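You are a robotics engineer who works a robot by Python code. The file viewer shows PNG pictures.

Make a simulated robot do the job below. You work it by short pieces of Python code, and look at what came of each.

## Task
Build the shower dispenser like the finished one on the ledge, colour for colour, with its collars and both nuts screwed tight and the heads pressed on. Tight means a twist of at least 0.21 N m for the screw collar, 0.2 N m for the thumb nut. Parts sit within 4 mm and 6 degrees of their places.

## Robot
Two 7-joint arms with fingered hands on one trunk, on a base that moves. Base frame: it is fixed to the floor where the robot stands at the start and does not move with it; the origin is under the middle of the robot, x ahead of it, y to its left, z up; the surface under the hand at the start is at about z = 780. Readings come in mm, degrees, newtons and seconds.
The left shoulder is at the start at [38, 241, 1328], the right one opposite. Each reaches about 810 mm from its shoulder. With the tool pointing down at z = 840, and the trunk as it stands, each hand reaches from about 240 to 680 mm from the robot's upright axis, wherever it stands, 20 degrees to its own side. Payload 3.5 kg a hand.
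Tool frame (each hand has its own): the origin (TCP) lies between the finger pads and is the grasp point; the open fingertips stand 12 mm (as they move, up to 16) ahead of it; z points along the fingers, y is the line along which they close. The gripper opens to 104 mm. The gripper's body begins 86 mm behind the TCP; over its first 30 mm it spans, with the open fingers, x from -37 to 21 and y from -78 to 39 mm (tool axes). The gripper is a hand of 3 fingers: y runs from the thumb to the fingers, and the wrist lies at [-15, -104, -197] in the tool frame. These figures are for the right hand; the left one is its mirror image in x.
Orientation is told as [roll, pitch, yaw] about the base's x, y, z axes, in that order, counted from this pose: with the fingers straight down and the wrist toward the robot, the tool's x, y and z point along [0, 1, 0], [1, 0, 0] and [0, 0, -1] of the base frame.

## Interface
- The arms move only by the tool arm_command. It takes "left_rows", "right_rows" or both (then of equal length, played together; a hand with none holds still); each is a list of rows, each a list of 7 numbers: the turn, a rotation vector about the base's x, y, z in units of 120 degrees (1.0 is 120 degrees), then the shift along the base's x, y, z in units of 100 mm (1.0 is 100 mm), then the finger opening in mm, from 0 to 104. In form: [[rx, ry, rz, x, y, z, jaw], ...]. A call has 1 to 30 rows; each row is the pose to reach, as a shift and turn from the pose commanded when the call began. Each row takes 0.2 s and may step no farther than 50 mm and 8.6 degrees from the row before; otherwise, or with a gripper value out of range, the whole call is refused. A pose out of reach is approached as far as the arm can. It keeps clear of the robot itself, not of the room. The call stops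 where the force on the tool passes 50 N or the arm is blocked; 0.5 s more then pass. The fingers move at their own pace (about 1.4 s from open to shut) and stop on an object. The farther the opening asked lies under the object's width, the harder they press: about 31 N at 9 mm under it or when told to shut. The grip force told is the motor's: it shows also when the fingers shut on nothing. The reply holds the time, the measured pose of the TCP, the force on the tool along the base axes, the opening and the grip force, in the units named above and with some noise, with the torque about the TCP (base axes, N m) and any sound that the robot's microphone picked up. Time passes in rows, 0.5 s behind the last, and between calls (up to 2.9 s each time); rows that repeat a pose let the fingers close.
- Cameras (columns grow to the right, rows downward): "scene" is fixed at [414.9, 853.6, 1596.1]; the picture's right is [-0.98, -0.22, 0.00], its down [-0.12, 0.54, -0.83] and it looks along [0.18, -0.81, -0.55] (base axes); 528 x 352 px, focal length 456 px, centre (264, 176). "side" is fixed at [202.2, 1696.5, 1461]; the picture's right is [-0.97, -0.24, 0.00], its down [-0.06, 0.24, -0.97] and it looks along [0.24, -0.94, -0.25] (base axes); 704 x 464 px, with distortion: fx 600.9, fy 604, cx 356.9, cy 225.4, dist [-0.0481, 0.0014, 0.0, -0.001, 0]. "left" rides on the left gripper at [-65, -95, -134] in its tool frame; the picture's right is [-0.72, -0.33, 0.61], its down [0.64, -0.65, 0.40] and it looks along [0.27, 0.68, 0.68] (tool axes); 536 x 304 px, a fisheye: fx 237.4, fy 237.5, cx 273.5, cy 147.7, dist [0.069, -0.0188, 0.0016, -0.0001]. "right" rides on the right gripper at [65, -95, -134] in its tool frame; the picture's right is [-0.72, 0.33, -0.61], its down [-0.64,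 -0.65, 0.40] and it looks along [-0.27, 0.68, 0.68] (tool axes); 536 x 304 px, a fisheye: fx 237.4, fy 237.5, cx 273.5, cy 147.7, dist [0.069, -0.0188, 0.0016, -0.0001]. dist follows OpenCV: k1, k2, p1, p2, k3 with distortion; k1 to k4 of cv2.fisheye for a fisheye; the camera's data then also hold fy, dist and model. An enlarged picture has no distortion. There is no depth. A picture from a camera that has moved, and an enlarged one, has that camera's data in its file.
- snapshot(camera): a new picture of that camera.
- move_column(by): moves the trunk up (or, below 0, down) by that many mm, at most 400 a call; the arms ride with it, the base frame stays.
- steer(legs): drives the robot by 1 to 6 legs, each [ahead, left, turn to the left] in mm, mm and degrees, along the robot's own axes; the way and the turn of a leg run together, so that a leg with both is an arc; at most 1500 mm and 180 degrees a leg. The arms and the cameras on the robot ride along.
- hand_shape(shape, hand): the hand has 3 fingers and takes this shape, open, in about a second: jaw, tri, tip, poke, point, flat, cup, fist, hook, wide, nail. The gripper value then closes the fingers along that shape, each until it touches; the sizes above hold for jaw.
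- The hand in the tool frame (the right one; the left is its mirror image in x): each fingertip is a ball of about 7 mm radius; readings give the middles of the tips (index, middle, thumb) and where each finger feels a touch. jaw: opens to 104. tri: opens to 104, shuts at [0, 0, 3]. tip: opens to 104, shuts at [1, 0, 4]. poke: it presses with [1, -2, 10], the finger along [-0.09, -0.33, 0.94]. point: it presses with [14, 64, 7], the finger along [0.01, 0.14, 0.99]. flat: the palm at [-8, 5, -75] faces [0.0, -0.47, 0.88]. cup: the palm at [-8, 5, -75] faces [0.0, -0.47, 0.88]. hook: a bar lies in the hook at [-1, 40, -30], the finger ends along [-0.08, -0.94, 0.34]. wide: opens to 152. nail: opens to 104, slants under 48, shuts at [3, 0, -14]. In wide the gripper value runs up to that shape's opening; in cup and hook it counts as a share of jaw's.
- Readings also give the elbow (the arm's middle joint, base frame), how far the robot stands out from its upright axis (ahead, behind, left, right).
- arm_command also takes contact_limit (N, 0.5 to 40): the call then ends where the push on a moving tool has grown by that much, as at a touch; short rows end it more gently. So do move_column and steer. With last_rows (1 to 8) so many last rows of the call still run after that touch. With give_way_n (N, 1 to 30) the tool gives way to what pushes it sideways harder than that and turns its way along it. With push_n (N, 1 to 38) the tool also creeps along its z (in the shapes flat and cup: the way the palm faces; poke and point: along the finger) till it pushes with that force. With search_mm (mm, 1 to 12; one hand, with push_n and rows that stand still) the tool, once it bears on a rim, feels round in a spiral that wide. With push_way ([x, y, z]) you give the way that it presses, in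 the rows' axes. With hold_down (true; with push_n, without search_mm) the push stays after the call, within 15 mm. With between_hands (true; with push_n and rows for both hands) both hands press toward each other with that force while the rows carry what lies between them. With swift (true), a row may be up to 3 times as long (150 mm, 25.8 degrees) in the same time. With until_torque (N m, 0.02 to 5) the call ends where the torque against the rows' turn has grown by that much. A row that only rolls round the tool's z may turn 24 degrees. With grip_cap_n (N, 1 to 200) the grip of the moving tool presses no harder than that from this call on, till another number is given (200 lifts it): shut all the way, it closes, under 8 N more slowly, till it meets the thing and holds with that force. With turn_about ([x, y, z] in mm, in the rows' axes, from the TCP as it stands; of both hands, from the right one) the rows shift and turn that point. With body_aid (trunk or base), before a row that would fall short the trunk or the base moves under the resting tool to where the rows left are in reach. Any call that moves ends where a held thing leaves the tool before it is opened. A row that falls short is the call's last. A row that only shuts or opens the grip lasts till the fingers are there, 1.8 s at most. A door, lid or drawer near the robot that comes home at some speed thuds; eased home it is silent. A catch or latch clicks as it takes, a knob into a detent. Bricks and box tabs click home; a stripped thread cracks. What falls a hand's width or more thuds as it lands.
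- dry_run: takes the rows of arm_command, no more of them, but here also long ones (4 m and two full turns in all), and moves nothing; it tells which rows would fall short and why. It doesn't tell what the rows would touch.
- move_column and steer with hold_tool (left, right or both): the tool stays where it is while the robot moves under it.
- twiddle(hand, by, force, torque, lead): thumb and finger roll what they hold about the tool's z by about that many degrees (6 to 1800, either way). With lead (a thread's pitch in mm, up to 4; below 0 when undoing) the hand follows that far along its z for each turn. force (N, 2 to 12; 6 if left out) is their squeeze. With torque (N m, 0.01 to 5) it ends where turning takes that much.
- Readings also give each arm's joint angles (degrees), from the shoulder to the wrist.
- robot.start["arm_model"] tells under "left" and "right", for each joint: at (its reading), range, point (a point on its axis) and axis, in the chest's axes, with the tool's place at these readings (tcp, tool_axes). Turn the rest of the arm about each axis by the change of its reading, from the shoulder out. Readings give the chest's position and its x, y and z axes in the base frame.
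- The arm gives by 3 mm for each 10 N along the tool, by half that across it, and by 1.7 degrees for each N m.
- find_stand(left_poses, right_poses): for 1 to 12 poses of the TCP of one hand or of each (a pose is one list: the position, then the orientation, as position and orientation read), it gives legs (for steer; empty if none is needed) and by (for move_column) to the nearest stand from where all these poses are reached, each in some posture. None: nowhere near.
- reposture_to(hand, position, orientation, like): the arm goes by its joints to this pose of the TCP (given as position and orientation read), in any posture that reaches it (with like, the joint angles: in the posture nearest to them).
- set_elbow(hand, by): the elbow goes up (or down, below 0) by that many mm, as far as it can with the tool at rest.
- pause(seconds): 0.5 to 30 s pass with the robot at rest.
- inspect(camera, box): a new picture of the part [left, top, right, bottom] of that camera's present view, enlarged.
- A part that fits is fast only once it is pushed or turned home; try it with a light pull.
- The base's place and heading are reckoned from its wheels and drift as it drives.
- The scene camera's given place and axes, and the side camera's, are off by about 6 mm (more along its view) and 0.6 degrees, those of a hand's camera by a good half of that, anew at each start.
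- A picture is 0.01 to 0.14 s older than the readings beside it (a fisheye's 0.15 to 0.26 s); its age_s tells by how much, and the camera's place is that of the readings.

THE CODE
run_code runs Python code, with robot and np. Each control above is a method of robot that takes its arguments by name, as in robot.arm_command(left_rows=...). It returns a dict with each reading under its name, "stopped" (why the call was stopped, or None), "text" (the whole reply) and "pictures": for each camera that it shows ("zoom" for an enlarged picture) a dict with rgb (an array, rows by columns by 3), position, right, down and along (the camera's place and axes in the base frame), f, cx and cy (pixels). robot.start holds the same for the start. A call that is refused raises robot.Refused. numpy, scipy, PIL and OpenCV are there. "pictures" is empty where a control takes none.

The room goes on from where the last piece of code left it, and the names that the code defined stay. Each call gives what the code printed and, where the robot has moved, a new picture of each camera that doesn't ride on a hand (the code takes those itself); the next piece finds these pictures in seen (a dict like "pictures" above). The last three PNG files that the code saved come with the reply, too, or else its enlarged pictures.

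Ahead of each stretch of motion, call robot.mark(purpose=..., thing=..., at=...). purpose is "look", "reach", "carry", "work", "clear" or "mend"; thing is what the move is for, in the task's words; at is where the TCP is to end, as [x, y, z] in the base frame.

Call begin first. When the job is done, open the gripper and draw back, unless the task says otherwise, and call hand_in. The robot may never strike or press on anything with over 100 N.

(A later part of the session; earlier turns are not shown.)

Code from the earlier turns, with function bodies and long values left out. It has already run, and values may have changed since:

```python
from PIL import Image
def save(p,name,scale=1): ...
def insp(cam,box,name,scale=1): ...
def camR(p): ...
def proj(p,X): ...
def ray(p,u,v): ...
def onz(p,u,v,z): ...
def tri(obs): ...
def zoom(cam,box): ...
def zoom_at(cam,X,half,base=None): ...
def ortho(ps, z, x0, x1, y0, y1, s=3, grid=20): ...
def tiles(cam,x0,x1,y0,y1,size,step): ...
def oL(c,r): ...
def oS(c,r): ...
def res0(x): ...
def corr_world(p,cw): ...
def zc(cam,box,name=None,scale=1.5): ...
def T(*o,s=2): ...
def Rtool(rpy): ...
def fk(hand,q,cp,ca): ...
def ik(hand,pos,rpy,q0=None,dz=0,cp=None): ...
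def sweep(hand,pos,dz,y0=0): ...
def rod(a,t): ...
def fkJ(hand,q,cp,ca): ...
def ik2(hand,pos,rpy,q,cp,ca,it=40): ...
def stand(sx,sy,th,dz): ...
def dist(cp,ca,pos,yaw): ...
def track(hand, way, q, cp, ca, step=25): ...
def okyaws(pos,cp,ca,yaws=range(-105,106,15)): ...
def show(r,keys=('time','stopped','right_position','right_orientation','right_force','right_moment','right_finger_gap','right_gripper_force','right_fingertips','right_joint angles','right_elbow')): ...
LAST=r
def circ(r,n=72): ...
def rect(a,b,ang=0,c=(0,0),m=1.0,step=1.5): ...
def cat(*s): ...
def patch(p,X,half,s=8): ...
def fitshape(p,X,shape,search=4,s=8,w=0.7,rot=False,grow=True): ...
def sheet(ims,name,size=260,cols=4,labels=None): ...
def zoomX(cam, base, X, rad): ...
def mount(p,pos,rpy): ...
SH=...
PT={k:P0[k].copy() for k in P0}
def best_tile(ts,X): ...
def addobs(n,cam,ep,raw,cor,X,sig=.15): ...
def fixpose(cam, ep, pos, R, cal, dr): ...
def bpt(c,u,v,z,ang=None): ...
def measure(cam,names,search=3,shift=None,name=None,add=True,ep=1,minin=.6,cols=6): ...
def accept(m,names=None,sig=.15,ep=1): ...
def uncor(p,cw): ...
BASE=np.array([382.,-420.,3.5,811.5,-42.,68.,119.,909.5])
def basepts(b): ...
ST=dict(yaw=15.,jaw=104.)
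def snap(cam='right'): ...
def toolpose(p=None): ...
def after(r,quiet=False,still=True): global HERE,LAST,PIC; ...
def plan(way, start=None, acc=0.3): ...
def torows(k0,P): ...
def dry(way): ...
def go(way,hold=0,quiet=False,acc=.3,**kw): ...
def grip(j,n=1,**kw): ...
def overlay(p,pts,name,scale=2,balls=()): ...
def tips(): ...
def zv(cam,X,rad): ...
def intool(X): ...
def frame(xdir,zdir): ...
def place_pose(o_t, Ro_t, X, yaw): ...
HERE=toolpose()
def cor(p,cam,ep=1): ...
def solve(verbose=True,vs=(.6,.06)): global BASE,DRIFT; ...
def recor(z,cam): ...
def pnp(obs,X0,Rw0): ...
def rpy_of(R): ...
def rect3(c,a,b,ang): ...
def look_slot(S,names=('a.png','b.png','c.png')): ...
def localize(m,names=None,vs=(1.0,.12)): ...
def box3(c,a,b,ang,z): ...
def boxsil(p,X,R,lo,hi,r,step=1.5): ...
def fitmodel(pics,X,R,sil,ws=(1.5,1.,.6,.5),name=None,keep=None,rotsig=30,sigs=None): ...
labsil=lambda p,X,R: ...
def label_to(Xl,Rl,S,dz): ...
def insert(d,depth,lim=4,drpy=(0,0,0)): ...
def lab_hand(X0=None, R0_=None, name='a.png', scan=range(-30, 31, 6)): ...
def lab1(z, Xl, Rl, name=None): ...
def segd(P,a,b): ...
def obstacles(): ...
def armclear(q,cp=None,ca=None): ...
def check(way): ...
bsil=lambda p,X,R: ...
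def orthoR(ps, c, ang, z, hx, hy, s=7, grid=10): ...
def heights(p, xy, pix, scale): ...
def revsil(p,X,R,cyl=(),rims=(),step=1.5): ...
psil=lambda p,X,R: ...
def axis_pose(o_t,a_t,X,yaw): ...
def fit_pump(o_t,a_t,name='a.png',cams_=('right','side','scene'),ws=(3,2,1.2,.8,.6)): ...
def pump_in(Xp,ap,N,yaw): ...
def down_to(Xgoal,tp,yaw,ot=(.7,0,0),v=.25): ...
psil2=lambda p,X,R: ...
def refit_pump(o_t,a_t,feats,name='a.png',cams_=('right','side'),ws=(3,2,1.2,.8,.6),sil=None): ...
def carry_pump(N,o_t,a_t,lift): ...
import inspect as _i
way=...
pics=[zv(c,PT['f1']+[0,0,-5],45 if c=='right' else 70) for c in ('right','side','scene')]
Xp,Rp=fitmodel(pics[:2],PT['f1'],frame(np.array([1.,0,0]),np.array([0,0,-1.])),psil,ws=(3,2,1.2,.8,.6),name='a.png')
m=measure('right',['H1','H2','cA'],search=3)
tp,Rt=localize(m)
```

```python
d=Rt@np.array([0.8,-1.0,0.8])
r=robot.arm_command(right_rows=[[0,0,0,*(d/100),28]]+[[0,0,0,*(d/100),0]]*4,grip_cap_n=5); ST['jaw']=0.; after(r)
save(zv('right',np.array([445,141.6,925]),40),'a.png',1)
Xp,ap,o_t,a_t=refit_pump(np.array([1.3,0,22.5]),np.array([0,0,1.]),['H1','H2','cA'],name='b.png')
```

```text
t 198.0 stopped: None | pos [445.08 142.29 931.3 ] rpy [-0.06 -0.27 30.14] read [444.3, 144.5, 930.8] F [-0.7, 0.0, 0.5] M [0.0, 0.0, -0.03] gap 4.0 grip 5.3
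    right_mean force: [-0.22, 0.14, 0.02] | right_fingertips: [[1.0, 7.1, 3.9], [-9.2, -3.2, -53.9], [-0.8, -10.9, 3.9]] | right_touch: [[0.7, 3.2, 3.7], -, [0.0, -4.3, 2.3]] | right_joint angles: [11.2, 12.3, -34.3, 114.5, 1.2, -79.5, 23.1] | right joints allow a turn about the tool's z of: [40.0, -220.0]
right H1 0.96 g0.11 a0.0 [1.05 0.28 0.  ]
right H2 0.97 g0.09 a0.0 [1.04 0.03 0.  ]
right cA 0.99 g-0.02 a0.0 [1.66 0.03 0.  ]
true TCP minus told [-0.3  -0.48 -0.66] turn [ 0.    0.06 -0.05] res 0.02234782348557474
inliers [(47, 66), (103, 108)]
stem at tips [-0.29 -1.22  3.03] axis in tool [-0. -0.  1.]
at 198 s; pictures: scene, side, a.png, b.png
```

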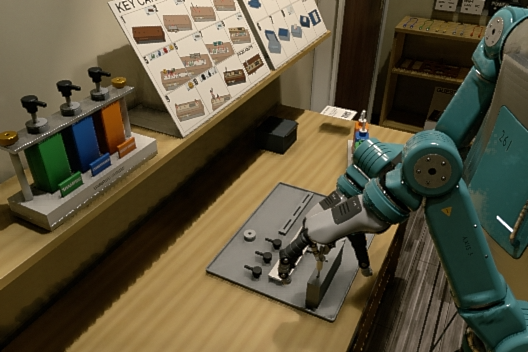

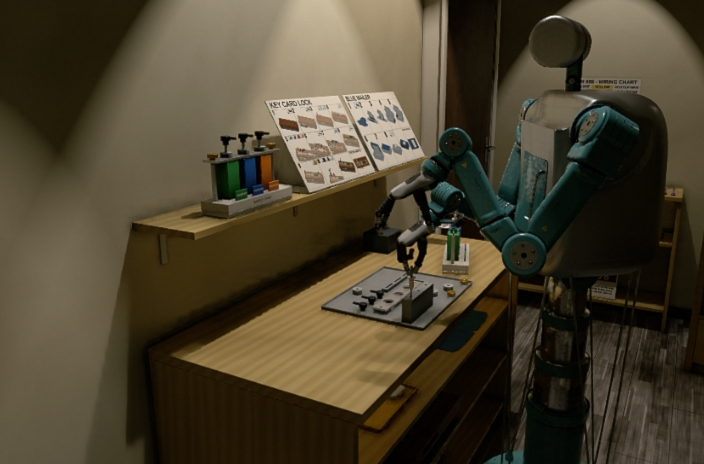

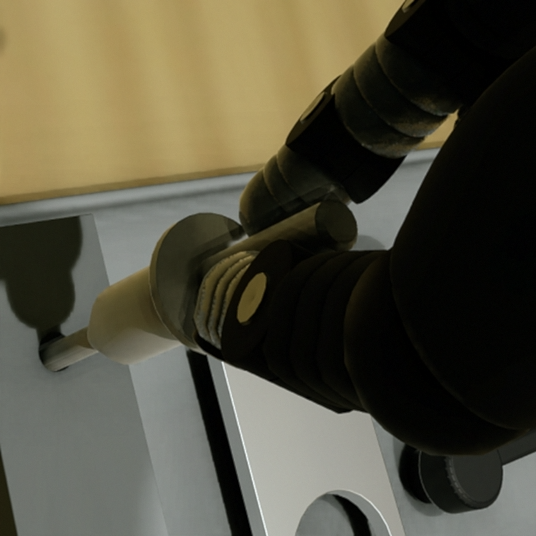

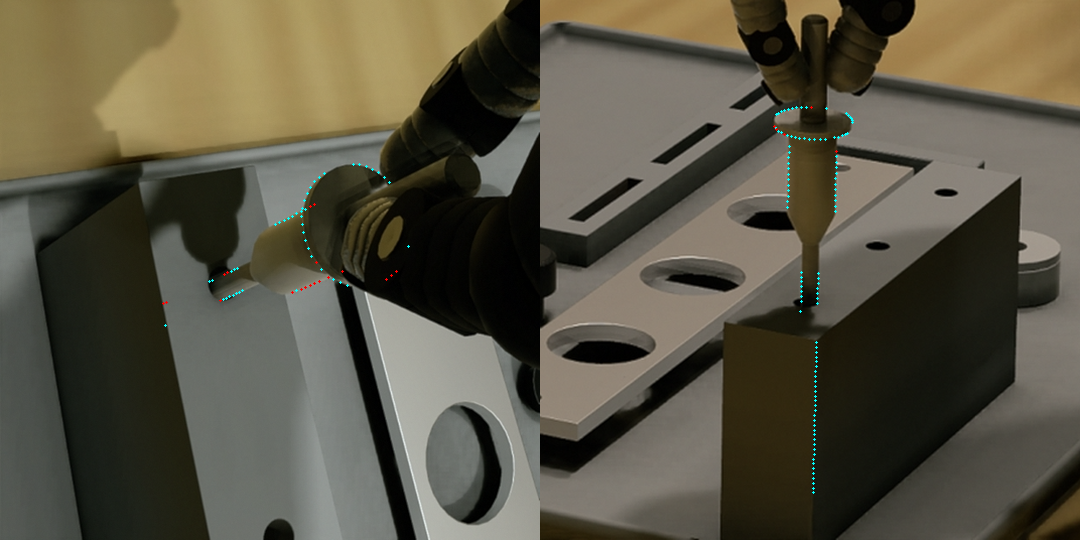

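```python
N=PT['N1']
robot.mark(purpose='carry',thing='pump',at=[375.3,-355.4,947])
PUMPS=''
print(carry_pump(N,np.array([0.,-0.8,21.]),np.array([0,0,1.]),80))
Xp,ap,o_t,a_t=refit_pump(np.array([0.,-0.8,21.]),np.array([0,0,1.]),['N1','T1','T2'],name='a.png')
print('flange-N',Xp-N,'tip-N',Xp+126*ap-N, LAST['right_touch'])
```

```text
20 rows; arm clearance 165, lowest elbow 1041; every row is in reach
t 202.9 stopped: None | pos [ 375.89 -353.67 1079.62] rpy [-0.35  0.03 20.06] read [375.4, -352.9, 1079.5] F [0.3, 0.7, 0.8] M [0.03, -0.01, 0.0] gap 4.0 grip 4.8
    right_mean force: [0.02, 0.08, -0.08] | right_fingertips: [[1.0, 7.1, 3.9], [-9.4, -1.6, -56.8], [-0.8, -10.9, 3.9]] | right_touch: [[-0.4, 3.2, 3.9], -, [-0.2, -5.2, 3.4]] | right_joint angles: [-27.0, 33.0, 71.0, 120.4, 73.1, -96.2, -28.2] | right joints allow a turn about the tool's z of: [80.0, -140.0]
True
right N1 0.74 g0.02 a0.0 [ 1.44 -0.56  0.  ]
right T1 0.62 g-0.58 a-0.0 [ 1.23 -0.78  0.  ]
true TCP minus told [-1.02  0.44 -0.6 ] turn [0.02 0.07 0.  ] res 0.017046832707379167
inliers [(127, 145), (62, 75)]
stem at tips [ 0.12 -2.51  1.83] axis in tool [-0.02 -0.    1.  ]
flange-N [ -2.29   0.76 134.8 ] tip-N [-1.72 -2.4   8.84] [[-0.4, 3.2, 3.9], None, [-0.2, -5.2, 3.4]]
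at 203 s; pictures: scene, side, a.png
```

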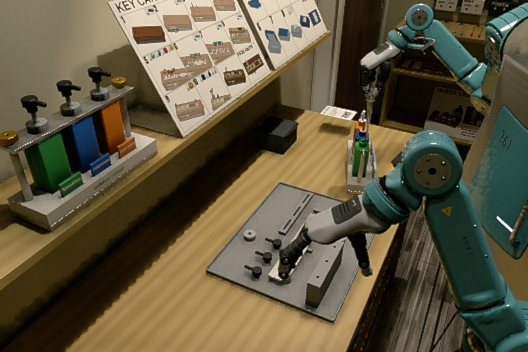

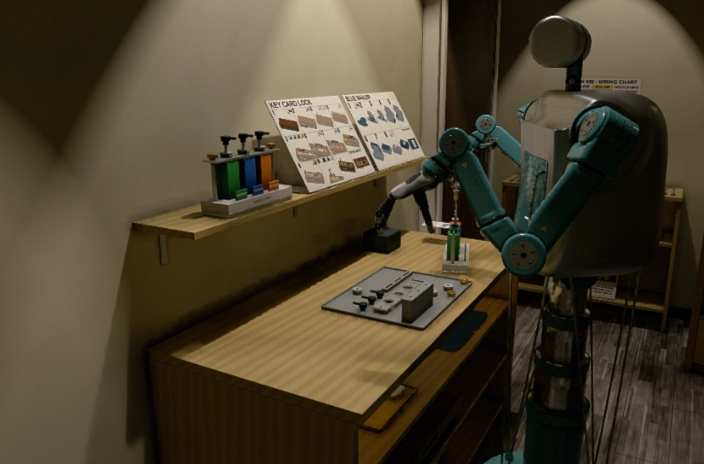

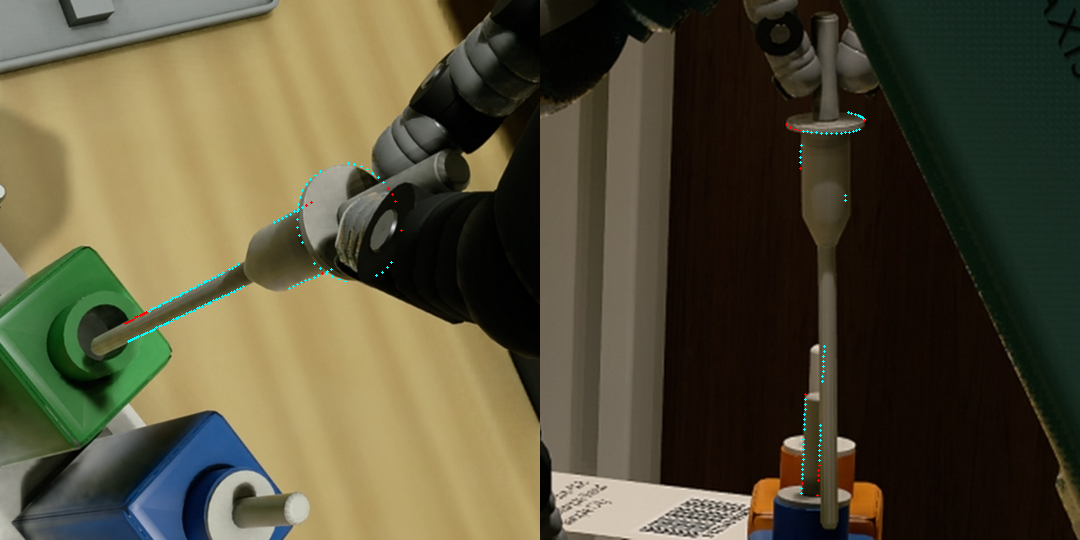

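```python
pics=[zv('right',Xp+ap*45,60),zv('side',Xp+ap*55,85)]
save(pics[0],'a.png',1.5); save(pics[1],'b.png',1.5)
print([ (p['rgb'].shape, proj(p,Xp+126*ap)) for p in pics])
```

```text
[((536, 536, 3), array([175.19, 294.87])), ((461, 704, 3), array([345.93, 412.11]))]
at 203 s; pictures: a.png, b.png
```

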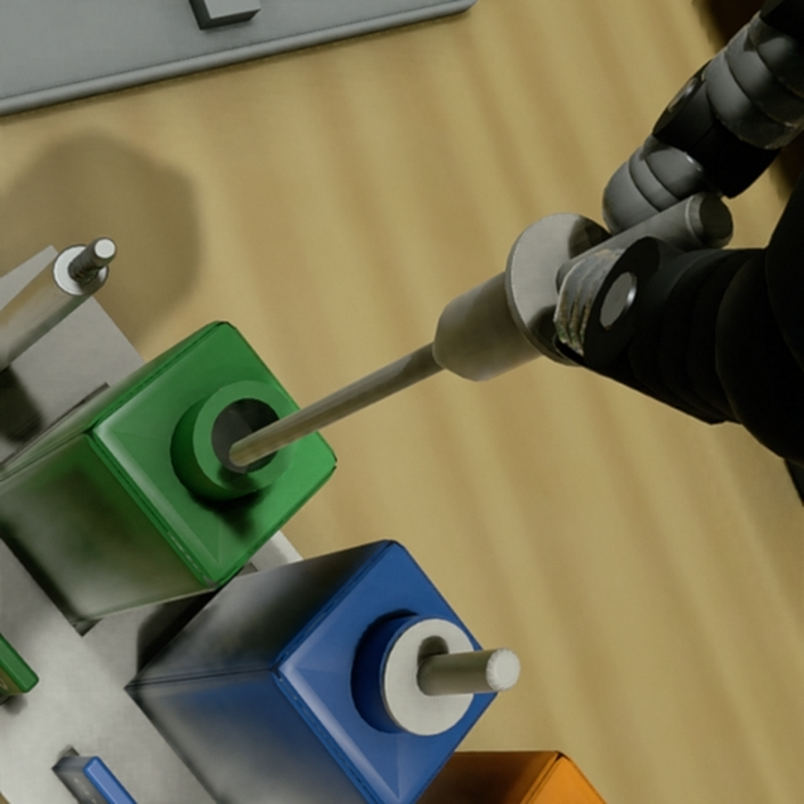

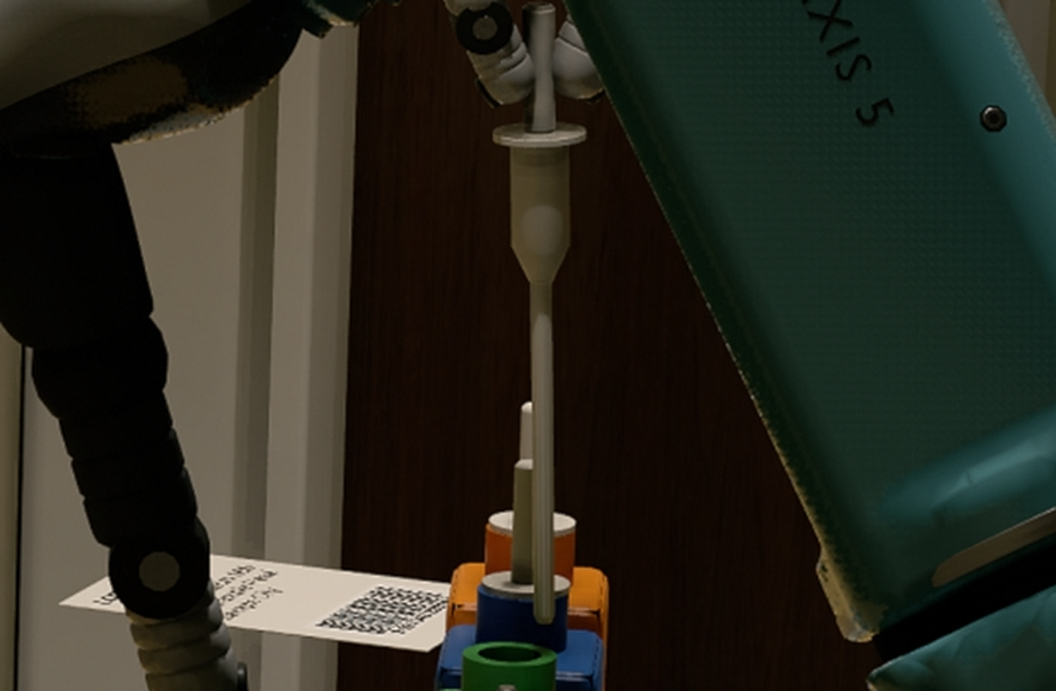

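```python
T=tri([(pics[0],238/1.5,456/1.5),(pics[1],544/1.5,621/1.5)]); print(T)
T=np.array(T[0] if isinstance(T,tuple) else T); a0=(T-Xp)/np.linalg.norm(T-Xp); print(T-N,np.linalg.norm(T-Xp))
Xp,Rp=fitmodel(pics,Xp,frame(np.array([1.,0,0]),a0),psil,ws=(1.2,.8,.6,.6),name='a.png'); ap=Rp[:,2]
print('flange-N',Xp-N,'tip-N',Xp+126*ap-N,ap, 'axis in tool',ap@HERE[2])
```

```text
(array([ 367.04, -356.51,  933.26]), array([0.3, 0.3]))
[-7.81 -1.31  8.86] 126.07645077667968
inliers [(139, 146), (125, 155)]
flange-N [ -2.12   0.63 134.42] tip-N [-8.31 -0.85  8.58] [-0.05 -0.01 -1.  ] axis in tool [ 0.01 -0.05  1.  ]
at 203 s; pictures: a.png
```

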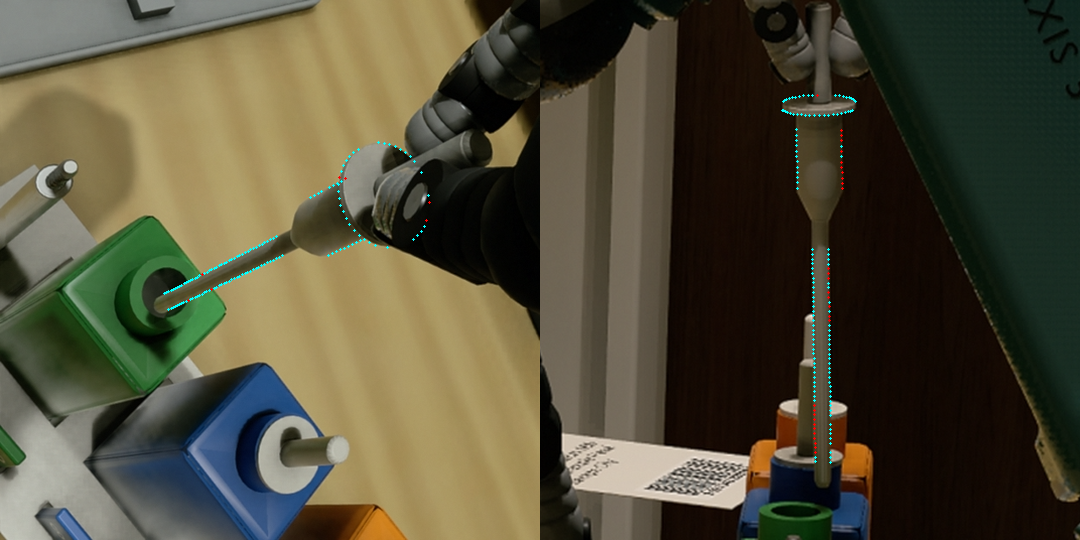

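```python
o=intool(Xp); a=ap@HERE[2]; p,rpy=axis_pose(o,a,N+[0,0,129.5],20); print(p,rpy)
go([dict(p=p,rpy=rpy,v=.1)],hold=1,quiet=True)
m=measure('right',['N1','T1'],search=3); tp,Rt=localize(m,[n for n in m if m[n]['inl']>.55])
X0=HERE[0]+HERE[2]@o; a0=HERE[2]@a
pics=[zv('right',X0+a0*45,60),zv('side',X0+a0*55,85)]
Xp,Rp=fitmodel(pics,X0,frame(np.array([1.,0,0]),a0),psil,ws=(2,1.2,.8,.6,.6),name='a.png'); ap=Rp[:,2]
print('flange-N',Xp-N,'tip-N',Xp+126*ap-N,ap, 'axis in tool',ap@HERE[2])
```

```text
[ 376.98 -354.55 1074.84] [-0.69 -2.85 20.02]
right N1 0.82 g0.06 a0.0 [-0.5  -0.04  0.  ]
right T1 0.68 g-0.48 a-0.0 [-0.8   0.02  0.  ]
true TCP minus told [ 0.54 -0.03 -0.08] turn [ 0.02 -0.04 -0.05] res 0.1142925122932894
inliers [(132, 144), (62, 93)]
flange-N [  1.07  -0.79 130.59] tip-N [-6.45  1.41  4.83] [-0.06  0.02 -1.  ] axis in tool [ 0.04 -0.09  0.99]
at 204 s; pictures: scene, side, a.png
```

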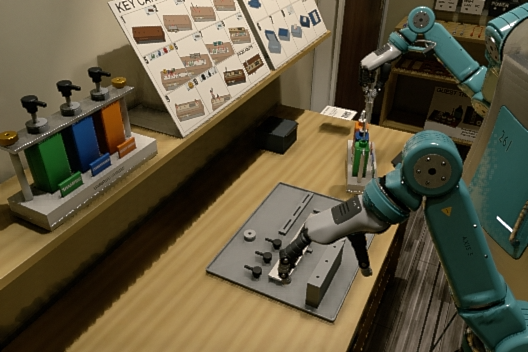

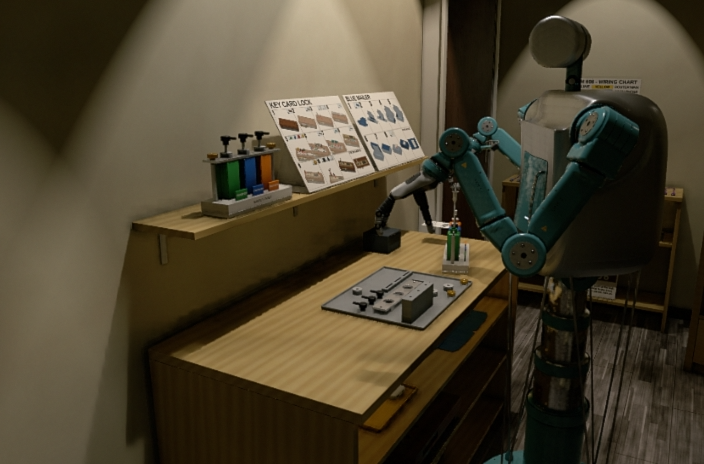

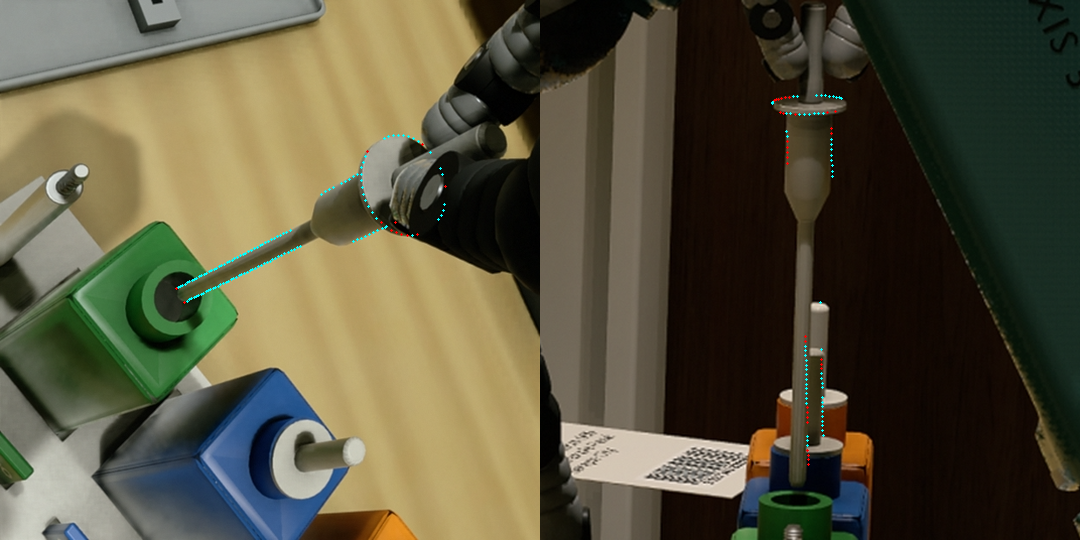

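```python
T=N+[0,0,4]; a0=(T-Xp)/np.linalg.norm(T-Xp)
Xp,Rp=fitmodel(pics,Xp,frame(np.array([1.,0,0]),a0),psil,ws=(1.0,.8,.6,.6),name='a.png'); ap=Rp[:,2]
print('flange-N',Xp-N,'tip-N',Xp+126*ap-N,ap, 'axis in tool',ap@HERE[2])
assert np.linalg.norm((Xp+126*ap-N)[:2])<3
o=intool(Xp); a=ap@HERE[2]; p,rpy=axis_pose(o,a,N+[0,0,128],20); print(p-HERE[0],rpy)
go([dict(p=p-[0,0,10],rpy=rpy,v=.15),dict(p=p-[0,0,84],v=.4)],quiet=True)
go([dict(d=[0,0,-47],v=.11)],contact_limit=3)
save(zv('right',N+[0,0,10],50),'a.png',1); save(zv('side',N+[0,0,10],70),'b.png',1)
```

```text
inliers [(137, 143), (127, 147)]
flange-N [  0.5   -0.69 130.59] tip-N [-0.07 -0.1   4.59] [-0.  0. -1.] axis in tool [ 0.01 -0.05  1.  ]
[-0.59  0.8  -2.6 ] [-0.5  -2.68 20.01]
t 208.7 stopped: stopped in row 10 (right hand): the force on the tool changed by as much as was asked; the commanded pose now lies on the row's line, as far along as the tool got | pos [ 375.67 -354.42  948.28] rpy [-0.63 -2.92 19.67] read [376.1, -353.0, 947.8] F [0.4, -0.8, 2.2] M [0.0, 0.03, 0.0] gap 2.1 grip 4.9
    right_fingertips: [[1.0, 7.1, 3.9], [-9.4, -1.6, -56.8], [-0.8, -10.9, 3.9]] | right_touch: [[-0.2, 2.3, 3.5], -, [-1.2, -4.9, 3.1]] | right_joint angles: [-25.6, 19.4, 60.2, 108.9, 64.7, -78.8, -47.6] | right joints allow a turn about the tool's z of: [70.0, -170.0] | stopped in row 10 (right hand): the force on the tool changed by as much as was asked; the commanded pose now lies on the row's line, as far along as the tool got
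at 209 s; pictures: scene, side, a.png, b.png
```

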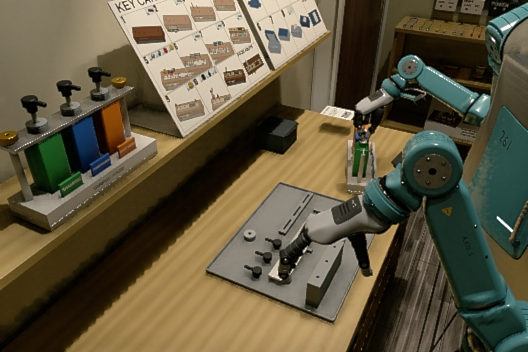

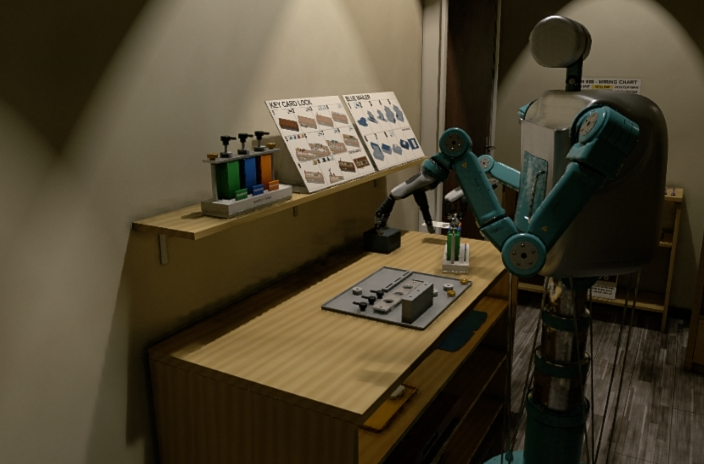

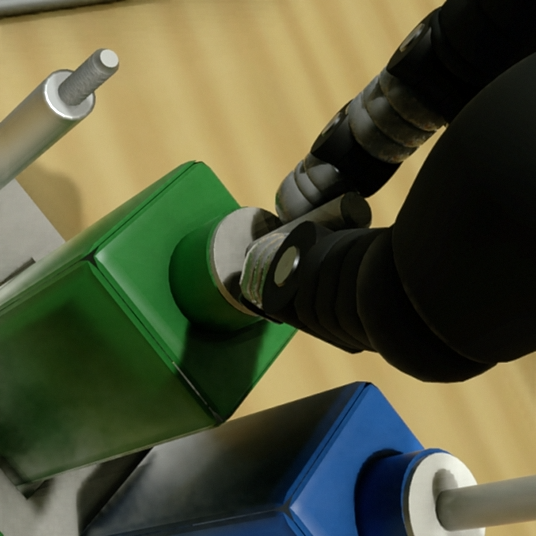

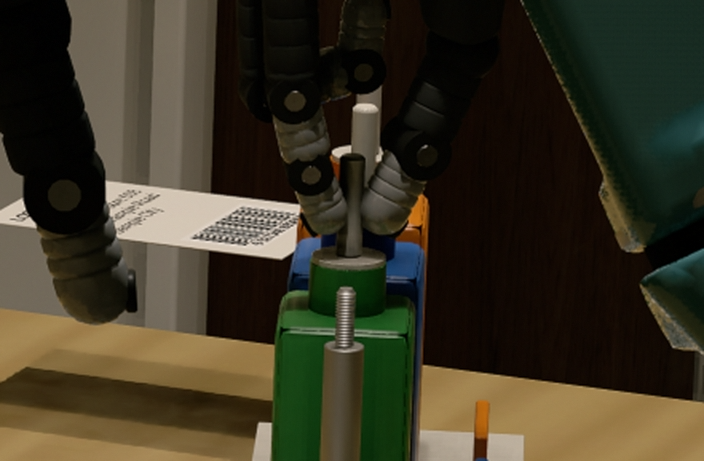

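```python
PA=-14.87
eu=np.array([np.cos(np.radians(PA)),np.sin(np.radians(PA)),0]); ev=np.array([-eu[1],eu[0],0])
G=PT['H2']+ev*-17; G[2]=799.3; print(G, np.abs(SH['K1'][0]).max(0), {k:PT[k] for k in ['T1','T2','N1','N2','N3','PL','PR','H1','H2','H3','n1','n2','cA','cB','cC']})
Cb=(PT['T1']+PT['T2'])/2; BA=BASE[2]; bu=np.array([np.cos(np.radians(BA)),np.sin(np.radians(BA)),0]); bv=np.array([-bu[1],bu[0],0])
way=[dict(d=[0,0,48],v=.4,r=12),dict(p=[455,-235,985],yaw=5,r=80),dict(p=G+[0,-5,75],rpy=[0,-1.2,PA],r=25),dict(p=G+[0,0,45],v=.5),dict(p=G),dict(p=G+[0,0,100]),dict(p=[470,-200,990],yaw=-5,r=60),dict(p=Cb-17*bv+[0,0,80],yaw=BA),dict(p=Cb-17*bv+[0,0,7])]
print(check(way))
```

```text
[501.85 -27.46 799.3 ] [23.36 26.18] {'T1': array([ 370.99, -303.93,  911.29]), 'T2': array([ 384.84, -541.53,  911.29]), 'N1': array([ 374.85, -355.2 ,  924.4 ]), 'N2': array([ 377.6, -421.6,  924.4]), 'N3': array([ 381.5, -489.7,  924.4]), 'PL': array([536.68, 103.82, 798.3 ]), 'PR': array([ 475.7 , -125.93,  798.53]), 'H1': array([523.62,  54.59, 798.31]), 'H2': array([506.21, -11.03, 798.34]), 'H3': array([488.85, -76.69, 798.27]), 'n1': array([351.01, -69.94, 797.46]), 'n2': array([ 320.68, -186.7 ,  797.56]), 'cA': array([639.  , -23.23, 798.48]), 'cB': array([407.86, -63.61, 798.4 ]), 'cC': array([ 365.48, -122.  ,  798.3 ])}
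30 rows; arm clearance 136, lowest elbow 1028; every row is in reach
True
at 209 s; pictures: scene, side
```

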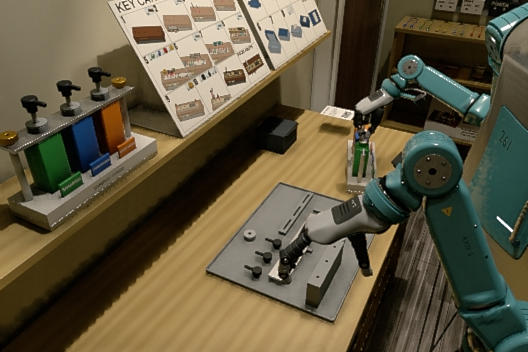

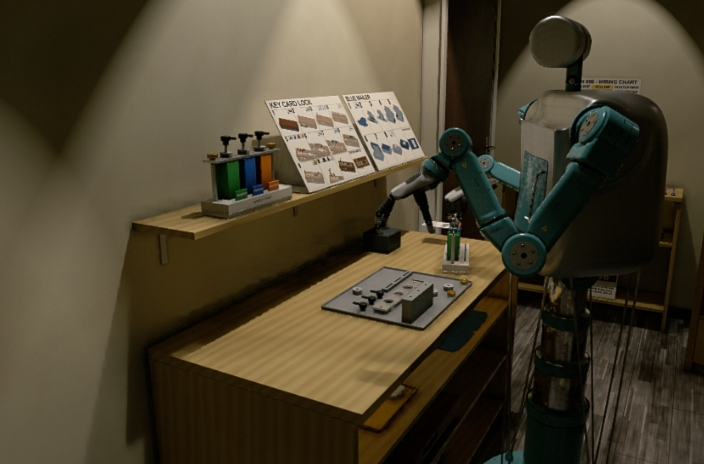

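```python
robot.mark(purpose='clear',thing='pump',at=[375,-354,996])
grip(28,1)
robot.mark(purpose='reach',thing='top plate',at=[float(x) for x in G])
way=[dict(d=[0,0,48],v=.4,r=12),dict(p=[455,-235,985],yaw=5,r=80),dict(p=G+[0,-5,100],rpy=[0,-1.2,PA],r=25),dict(p=G+[0,0,62],v=.6)]
go(way,quiet=True)
r=robot.hand_shape(shape='jaw',hand='right'); ST['jaw']=104.; after(r)
m=measure('right',['PL','H1','H2','H3','PR','cB','cA'],search=3,name='b.png'); tp,Rt=localize(m)
save(PIC,'a.png',2)
```

```text
t 210.4 stopped: None | pos [ 375.02 -356.09  948.22] rpy [-0.66 -2.87 19.69] read [376.6, -354.7, 946.5] F [0.8, 0.7, 0.7] M [0.03, 0.0, 0.02] gap 26.9 grip 0.0
    right_mean force: [-0.01, -0.14, 0.59] | right_fingertips: [[0.4, 20.7, 3.8], [-8.7, -4.7, -49.7], [0.0, -22.4, 2.4]] | right_joint angles: [-25.6, 19.4, 60.2, 108.9, 64.7, -78.8, -47.6] | right joints allow a turn about the tool's z of: [70.0, -170.0]
t 214.5 stopped: None | pos [502.7  -25.37 860.06] rpy [  0.06  -1.24 -14.57] read [502.8, -24.6, 860.7] F [-0.7, -0.4, -0.1] M [0.01, 0.01, 0.02] gap 96.8 grip 0.0
    right_fingertips: [[5.0, 56.3, 3.1], [-11.3, 53.7, 4.5], [-0.2, -59.4, 1.9]] | right_joint angles: [0.6, 12.2, -14.8, 105.5, -16.7, -73.8, 48.7]
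right PL 0.94 g-0.01 a0.0 [-0.53 -0.07  0.  ]
right H1 0.96 g0.01 a0.0 [-0.59  0.12  0.  ]
right H2 0.96 g0.06 a0.0 [-0.51  0.23  0.  ]
right H3 0.47 g-0.21 a0.0 [-1.71  0.72  0.  ]
right PR 1.00 g0.04 a-0.0 [-0.35  0.66  0.  ]
right cA 0.99 g-0.09 a0.0 [-0.77  0.31  0.  ]
true TCP minus told [ 0.26 -0.06  0.54] turn [-0.02  0.01 -0.02] res 0.055159332398559975
at 215 s; pictures: scene, side, b.png, a.png
```

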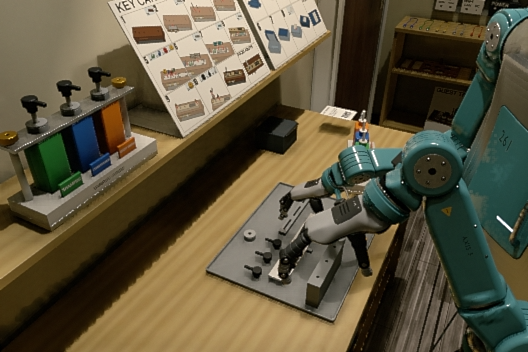

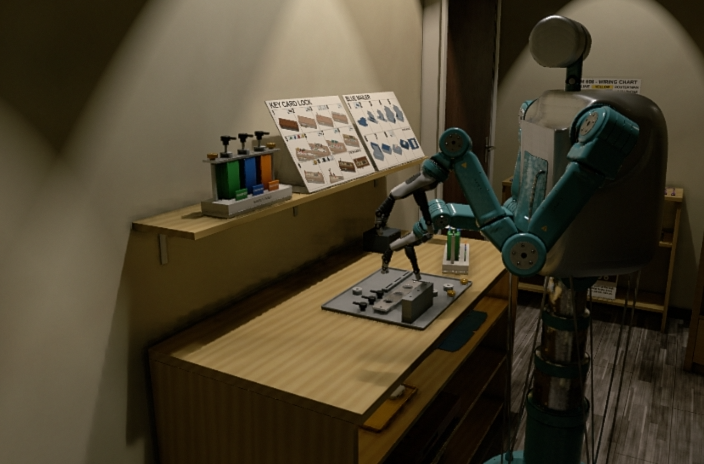

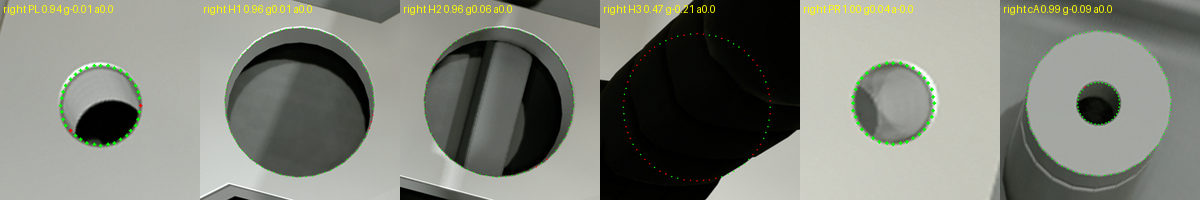

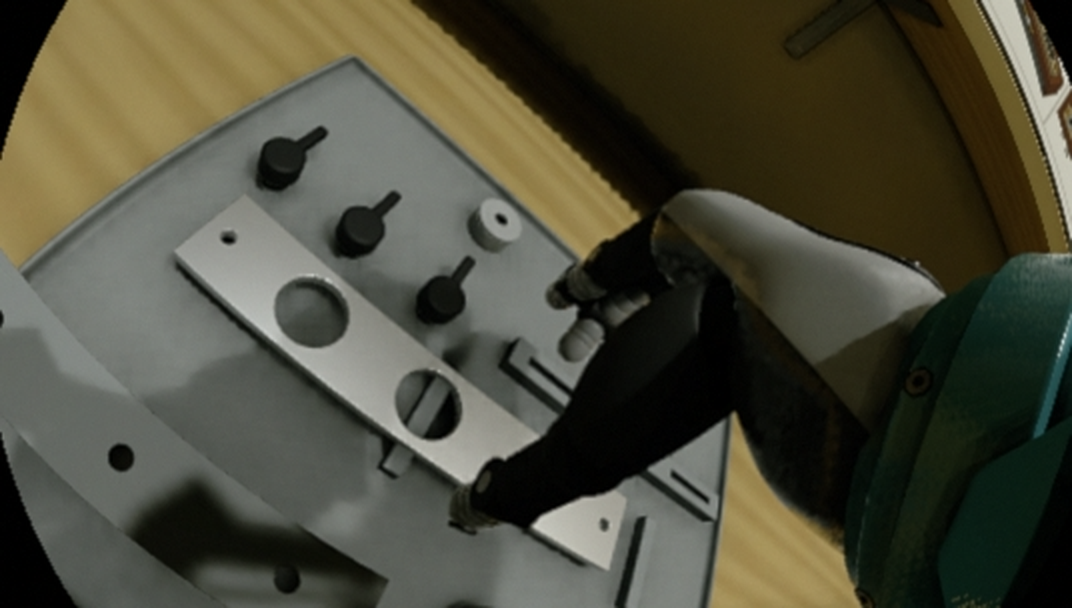

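```python
for k,X in zip(('d1','d2','d3'),[(590.5,104.5),(576.7,51.5),(562.5,-1.3)]): PT[k]=np.array([*X,804.5]); SH[k]=circ(12,36)
m2=measure('right',['d1','d2','d3'],search=4,name='b.png')
ims=[zv('right',PT[k]+[5,0,-8],32) for k in ('d1','d2','d3')]
Image.fromarray(np.hstack([np.clip(np.asarray(p['rgb'],float)**.6*9,0,255).astype(np.uint8) for p in ims])).save('a.png')
```

```text
right d1 0.61 g-0.14 a0.0 [-1.52 -0.45  0.  ]
right d2 0.69 g-0.17 a0.0 [-1.57 -0.24  0.  ]
right d3 0.69 g-0.14 a0.0 [-1.26 -0.24  0.  ]
at 215 s; pictures: b.png, a.png
```

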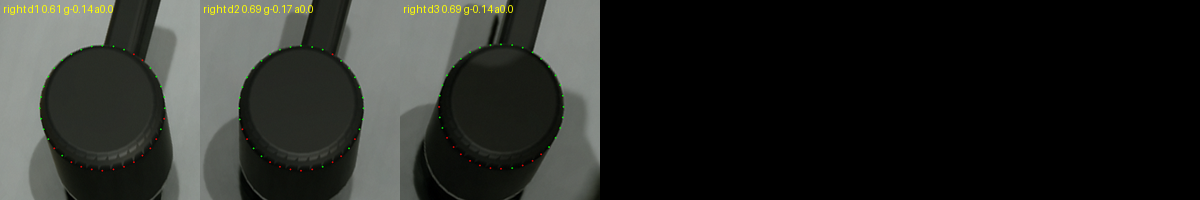

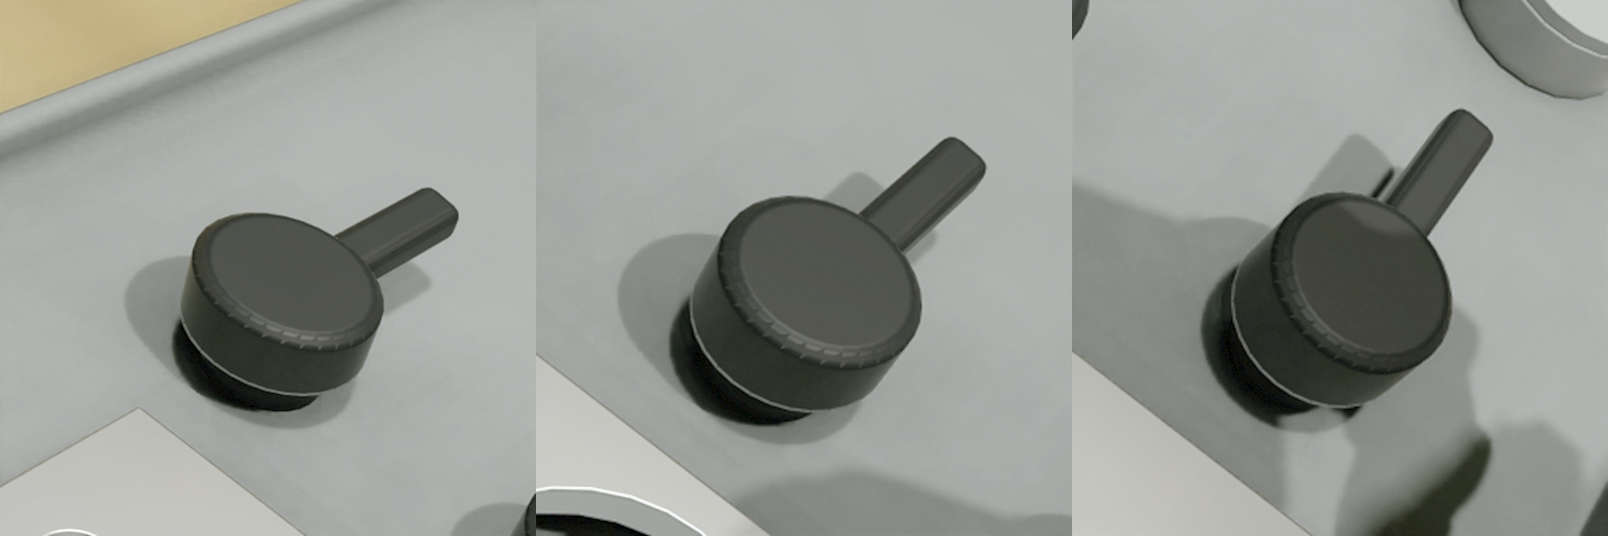

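```python
HEADPICS=ims
p=HERE[0]+(G-tp)
go([dict(p=p+[0,0,18],rpy=[0,-1.2,PA],jaw=59,v=.45),dict(p=p,v=.14)],hold=2)
m=measure('right',['PL','H1','H2','cA'],search=3); tp,Rt=localize(m)
T=tp+np.array(LAST['right_fingertips'])@Rt.T
print('tips u,v,z',[(round((t-PT['H2'])@eu,1),round((t-PT['H2'])@ev,1),round(t[2],1)) for t in T])
z=zv('right',G,55); overlay(z,[],'a.png',1.5,[(t,7) for t in T]); z=zv('side',G,80); overlay(z,[],'b.png',1.5,[(t,7) for t in T])
```

```text
t 217.3 stopped: None | pos [501.89 -27.95 798.56] rpy [ -0.04  -1.17 -15.09] read [501.9, -26.9, 799.4] F [0.3, -0.3, 0.0] M [-0.02, -0.03, -0.01] gap 58.7 grip 0.1
    right_mean force: [0.23, 0.36, -0.56] | right_fingertips: [[5.6, 35.9, 4.3], [-11.3, 36.7, 4.0], [-1.3, -37.2, 3.1]] | right_joint angles: [0.9, 12.8, -17.6, 93.2, -19.2, -63.3, 56.1] | right joints allow a turn about the tool's z of: [40.0, -170.0]
right PL 1.00 g-0.00 a0.0 [-0.22 -0.1   0.  ]
right H1 0.94 g0.02 a0.0 [-0.3   0.07  0.  ]
right H2 0.82 g-0.12 a0.0 [-0.1   0.45  0.  ]
right cA 0.95 g-0.08 a-0.0 [-0.69  0.45  0.  ]
true TCP minus told [-0.27 -0.08  0.59] turn [-0.01  0.01 -0.01] res 0.0773097262086111
tips u,v,z [(np.float64(35.9), np.float64(-12.2), np.float64(795.6)), (np.float64(36.7), np.float64(-29.1), np.float64(795.9)), (np.float64(-37.2), np.float64(-18.8), np.float64(795.3))]
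at 217 s; pictures: scene, side, a.png, b.png
```

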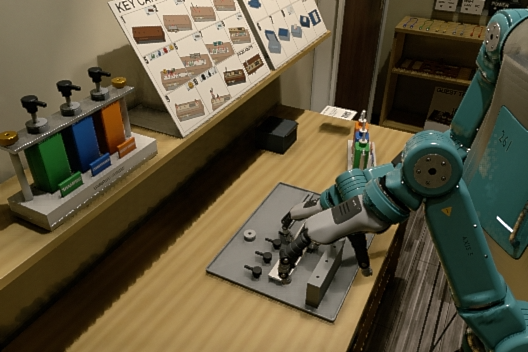

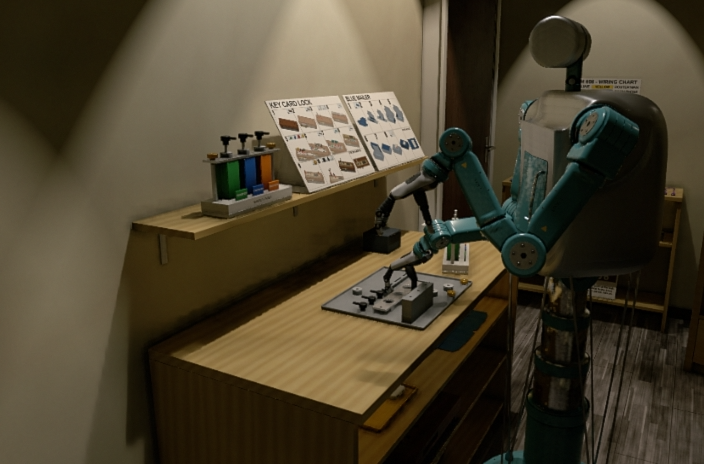

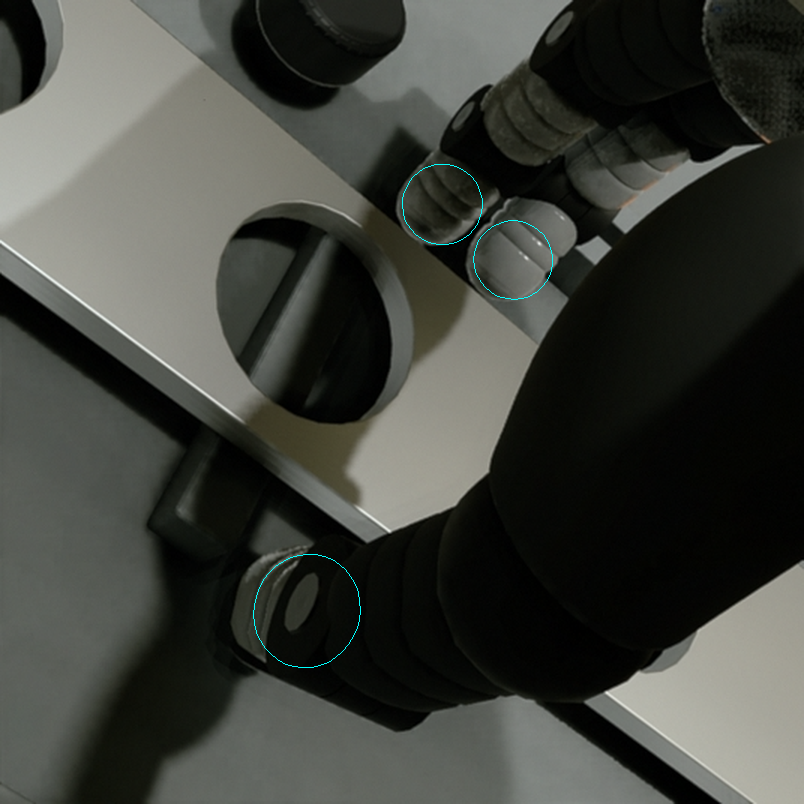

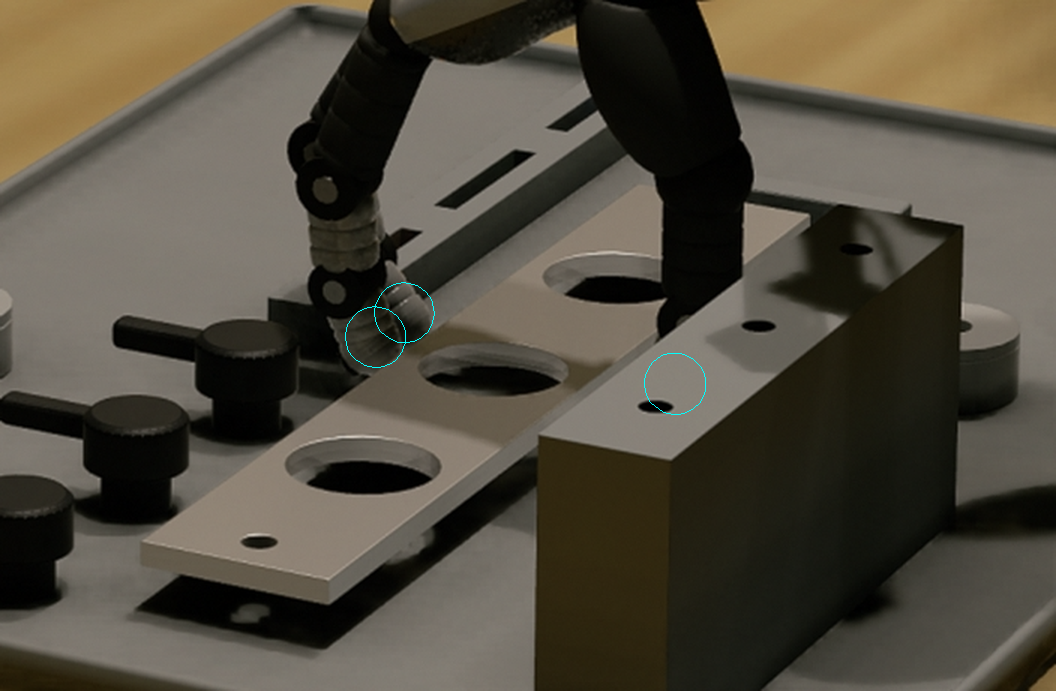

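```python
grip(48,1,grip_cap_n=15); grip(0,3,grip_cap_n=15)
m=measure('right',['PL','H1','H2','cA'],search=3,name='b.png')
z=zv('side',G,120); save(z,'a.png',1.5)
```

```text
t 218.4 stopped: None | pos [502.03 -28.01 798.77] rpy [ -0.03  -1.18 -15.08] read [502.1, -27.0, 799.5] F [-0.7, -0.1, 0.7] M [0.0, 0.02, 0.0] gap 48.0 grip 0.0
    right_mean force: [0.15, -0.02, -0.2] | right_fingertips: [[5.0, 31.0, 3.8], [-11.0, 31.1, 3.9], [0.5, -31.8, 3.2]] | right_joint angles: [0.9, 12.8, -17.6, 93.2, -19.2, -63.3, 56.0] | right joints allow a turn about the tool's z of: [40.0, -170.0]
t 219.6 stopped: None | pos [502.01 -28.   798.52] rpy [ -0.04  -1.14 -15.08] read [502.0, -27.0, 799.3] F [1.1, -0.1, -0.1] M [0.0, 0.01, -0.02] gap 41.1 grip 15.6
    right_mean force: [0.08, 0.09, -0.06] | right_fingertips: [[4.8, 26.6, 4.4], [-11.3, 27.1, 4.7], [-0.1, -29.4, 3.0]] | right_touch: [[6.7, 21.9, 4.3], [-11.4, 21.7, 5.0], [-0.7, -24.1, 3.0]] | right_joint angles: [0.9, 12.8, -17.6, 93.2, -19.2, -63.4, 56.0] | right joints allow a turn about the tool's z of: [40.0, -170.0]
right PL 0.97 g-0.05 a0.0 [-0.09 -0.99  0.  ]
right H1 0.93 g-0.07 a0.0 [-0.2  -0.39  0.  ]
right H2 0.74 g-0.10 a0.0 [-0.17  0.14  0.  ]
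right cA 0.96 g-0.09 a0.0 [-0.8   0.32  0.  ]
at 220 s; pictures: scene, side, b.png, a.png
```

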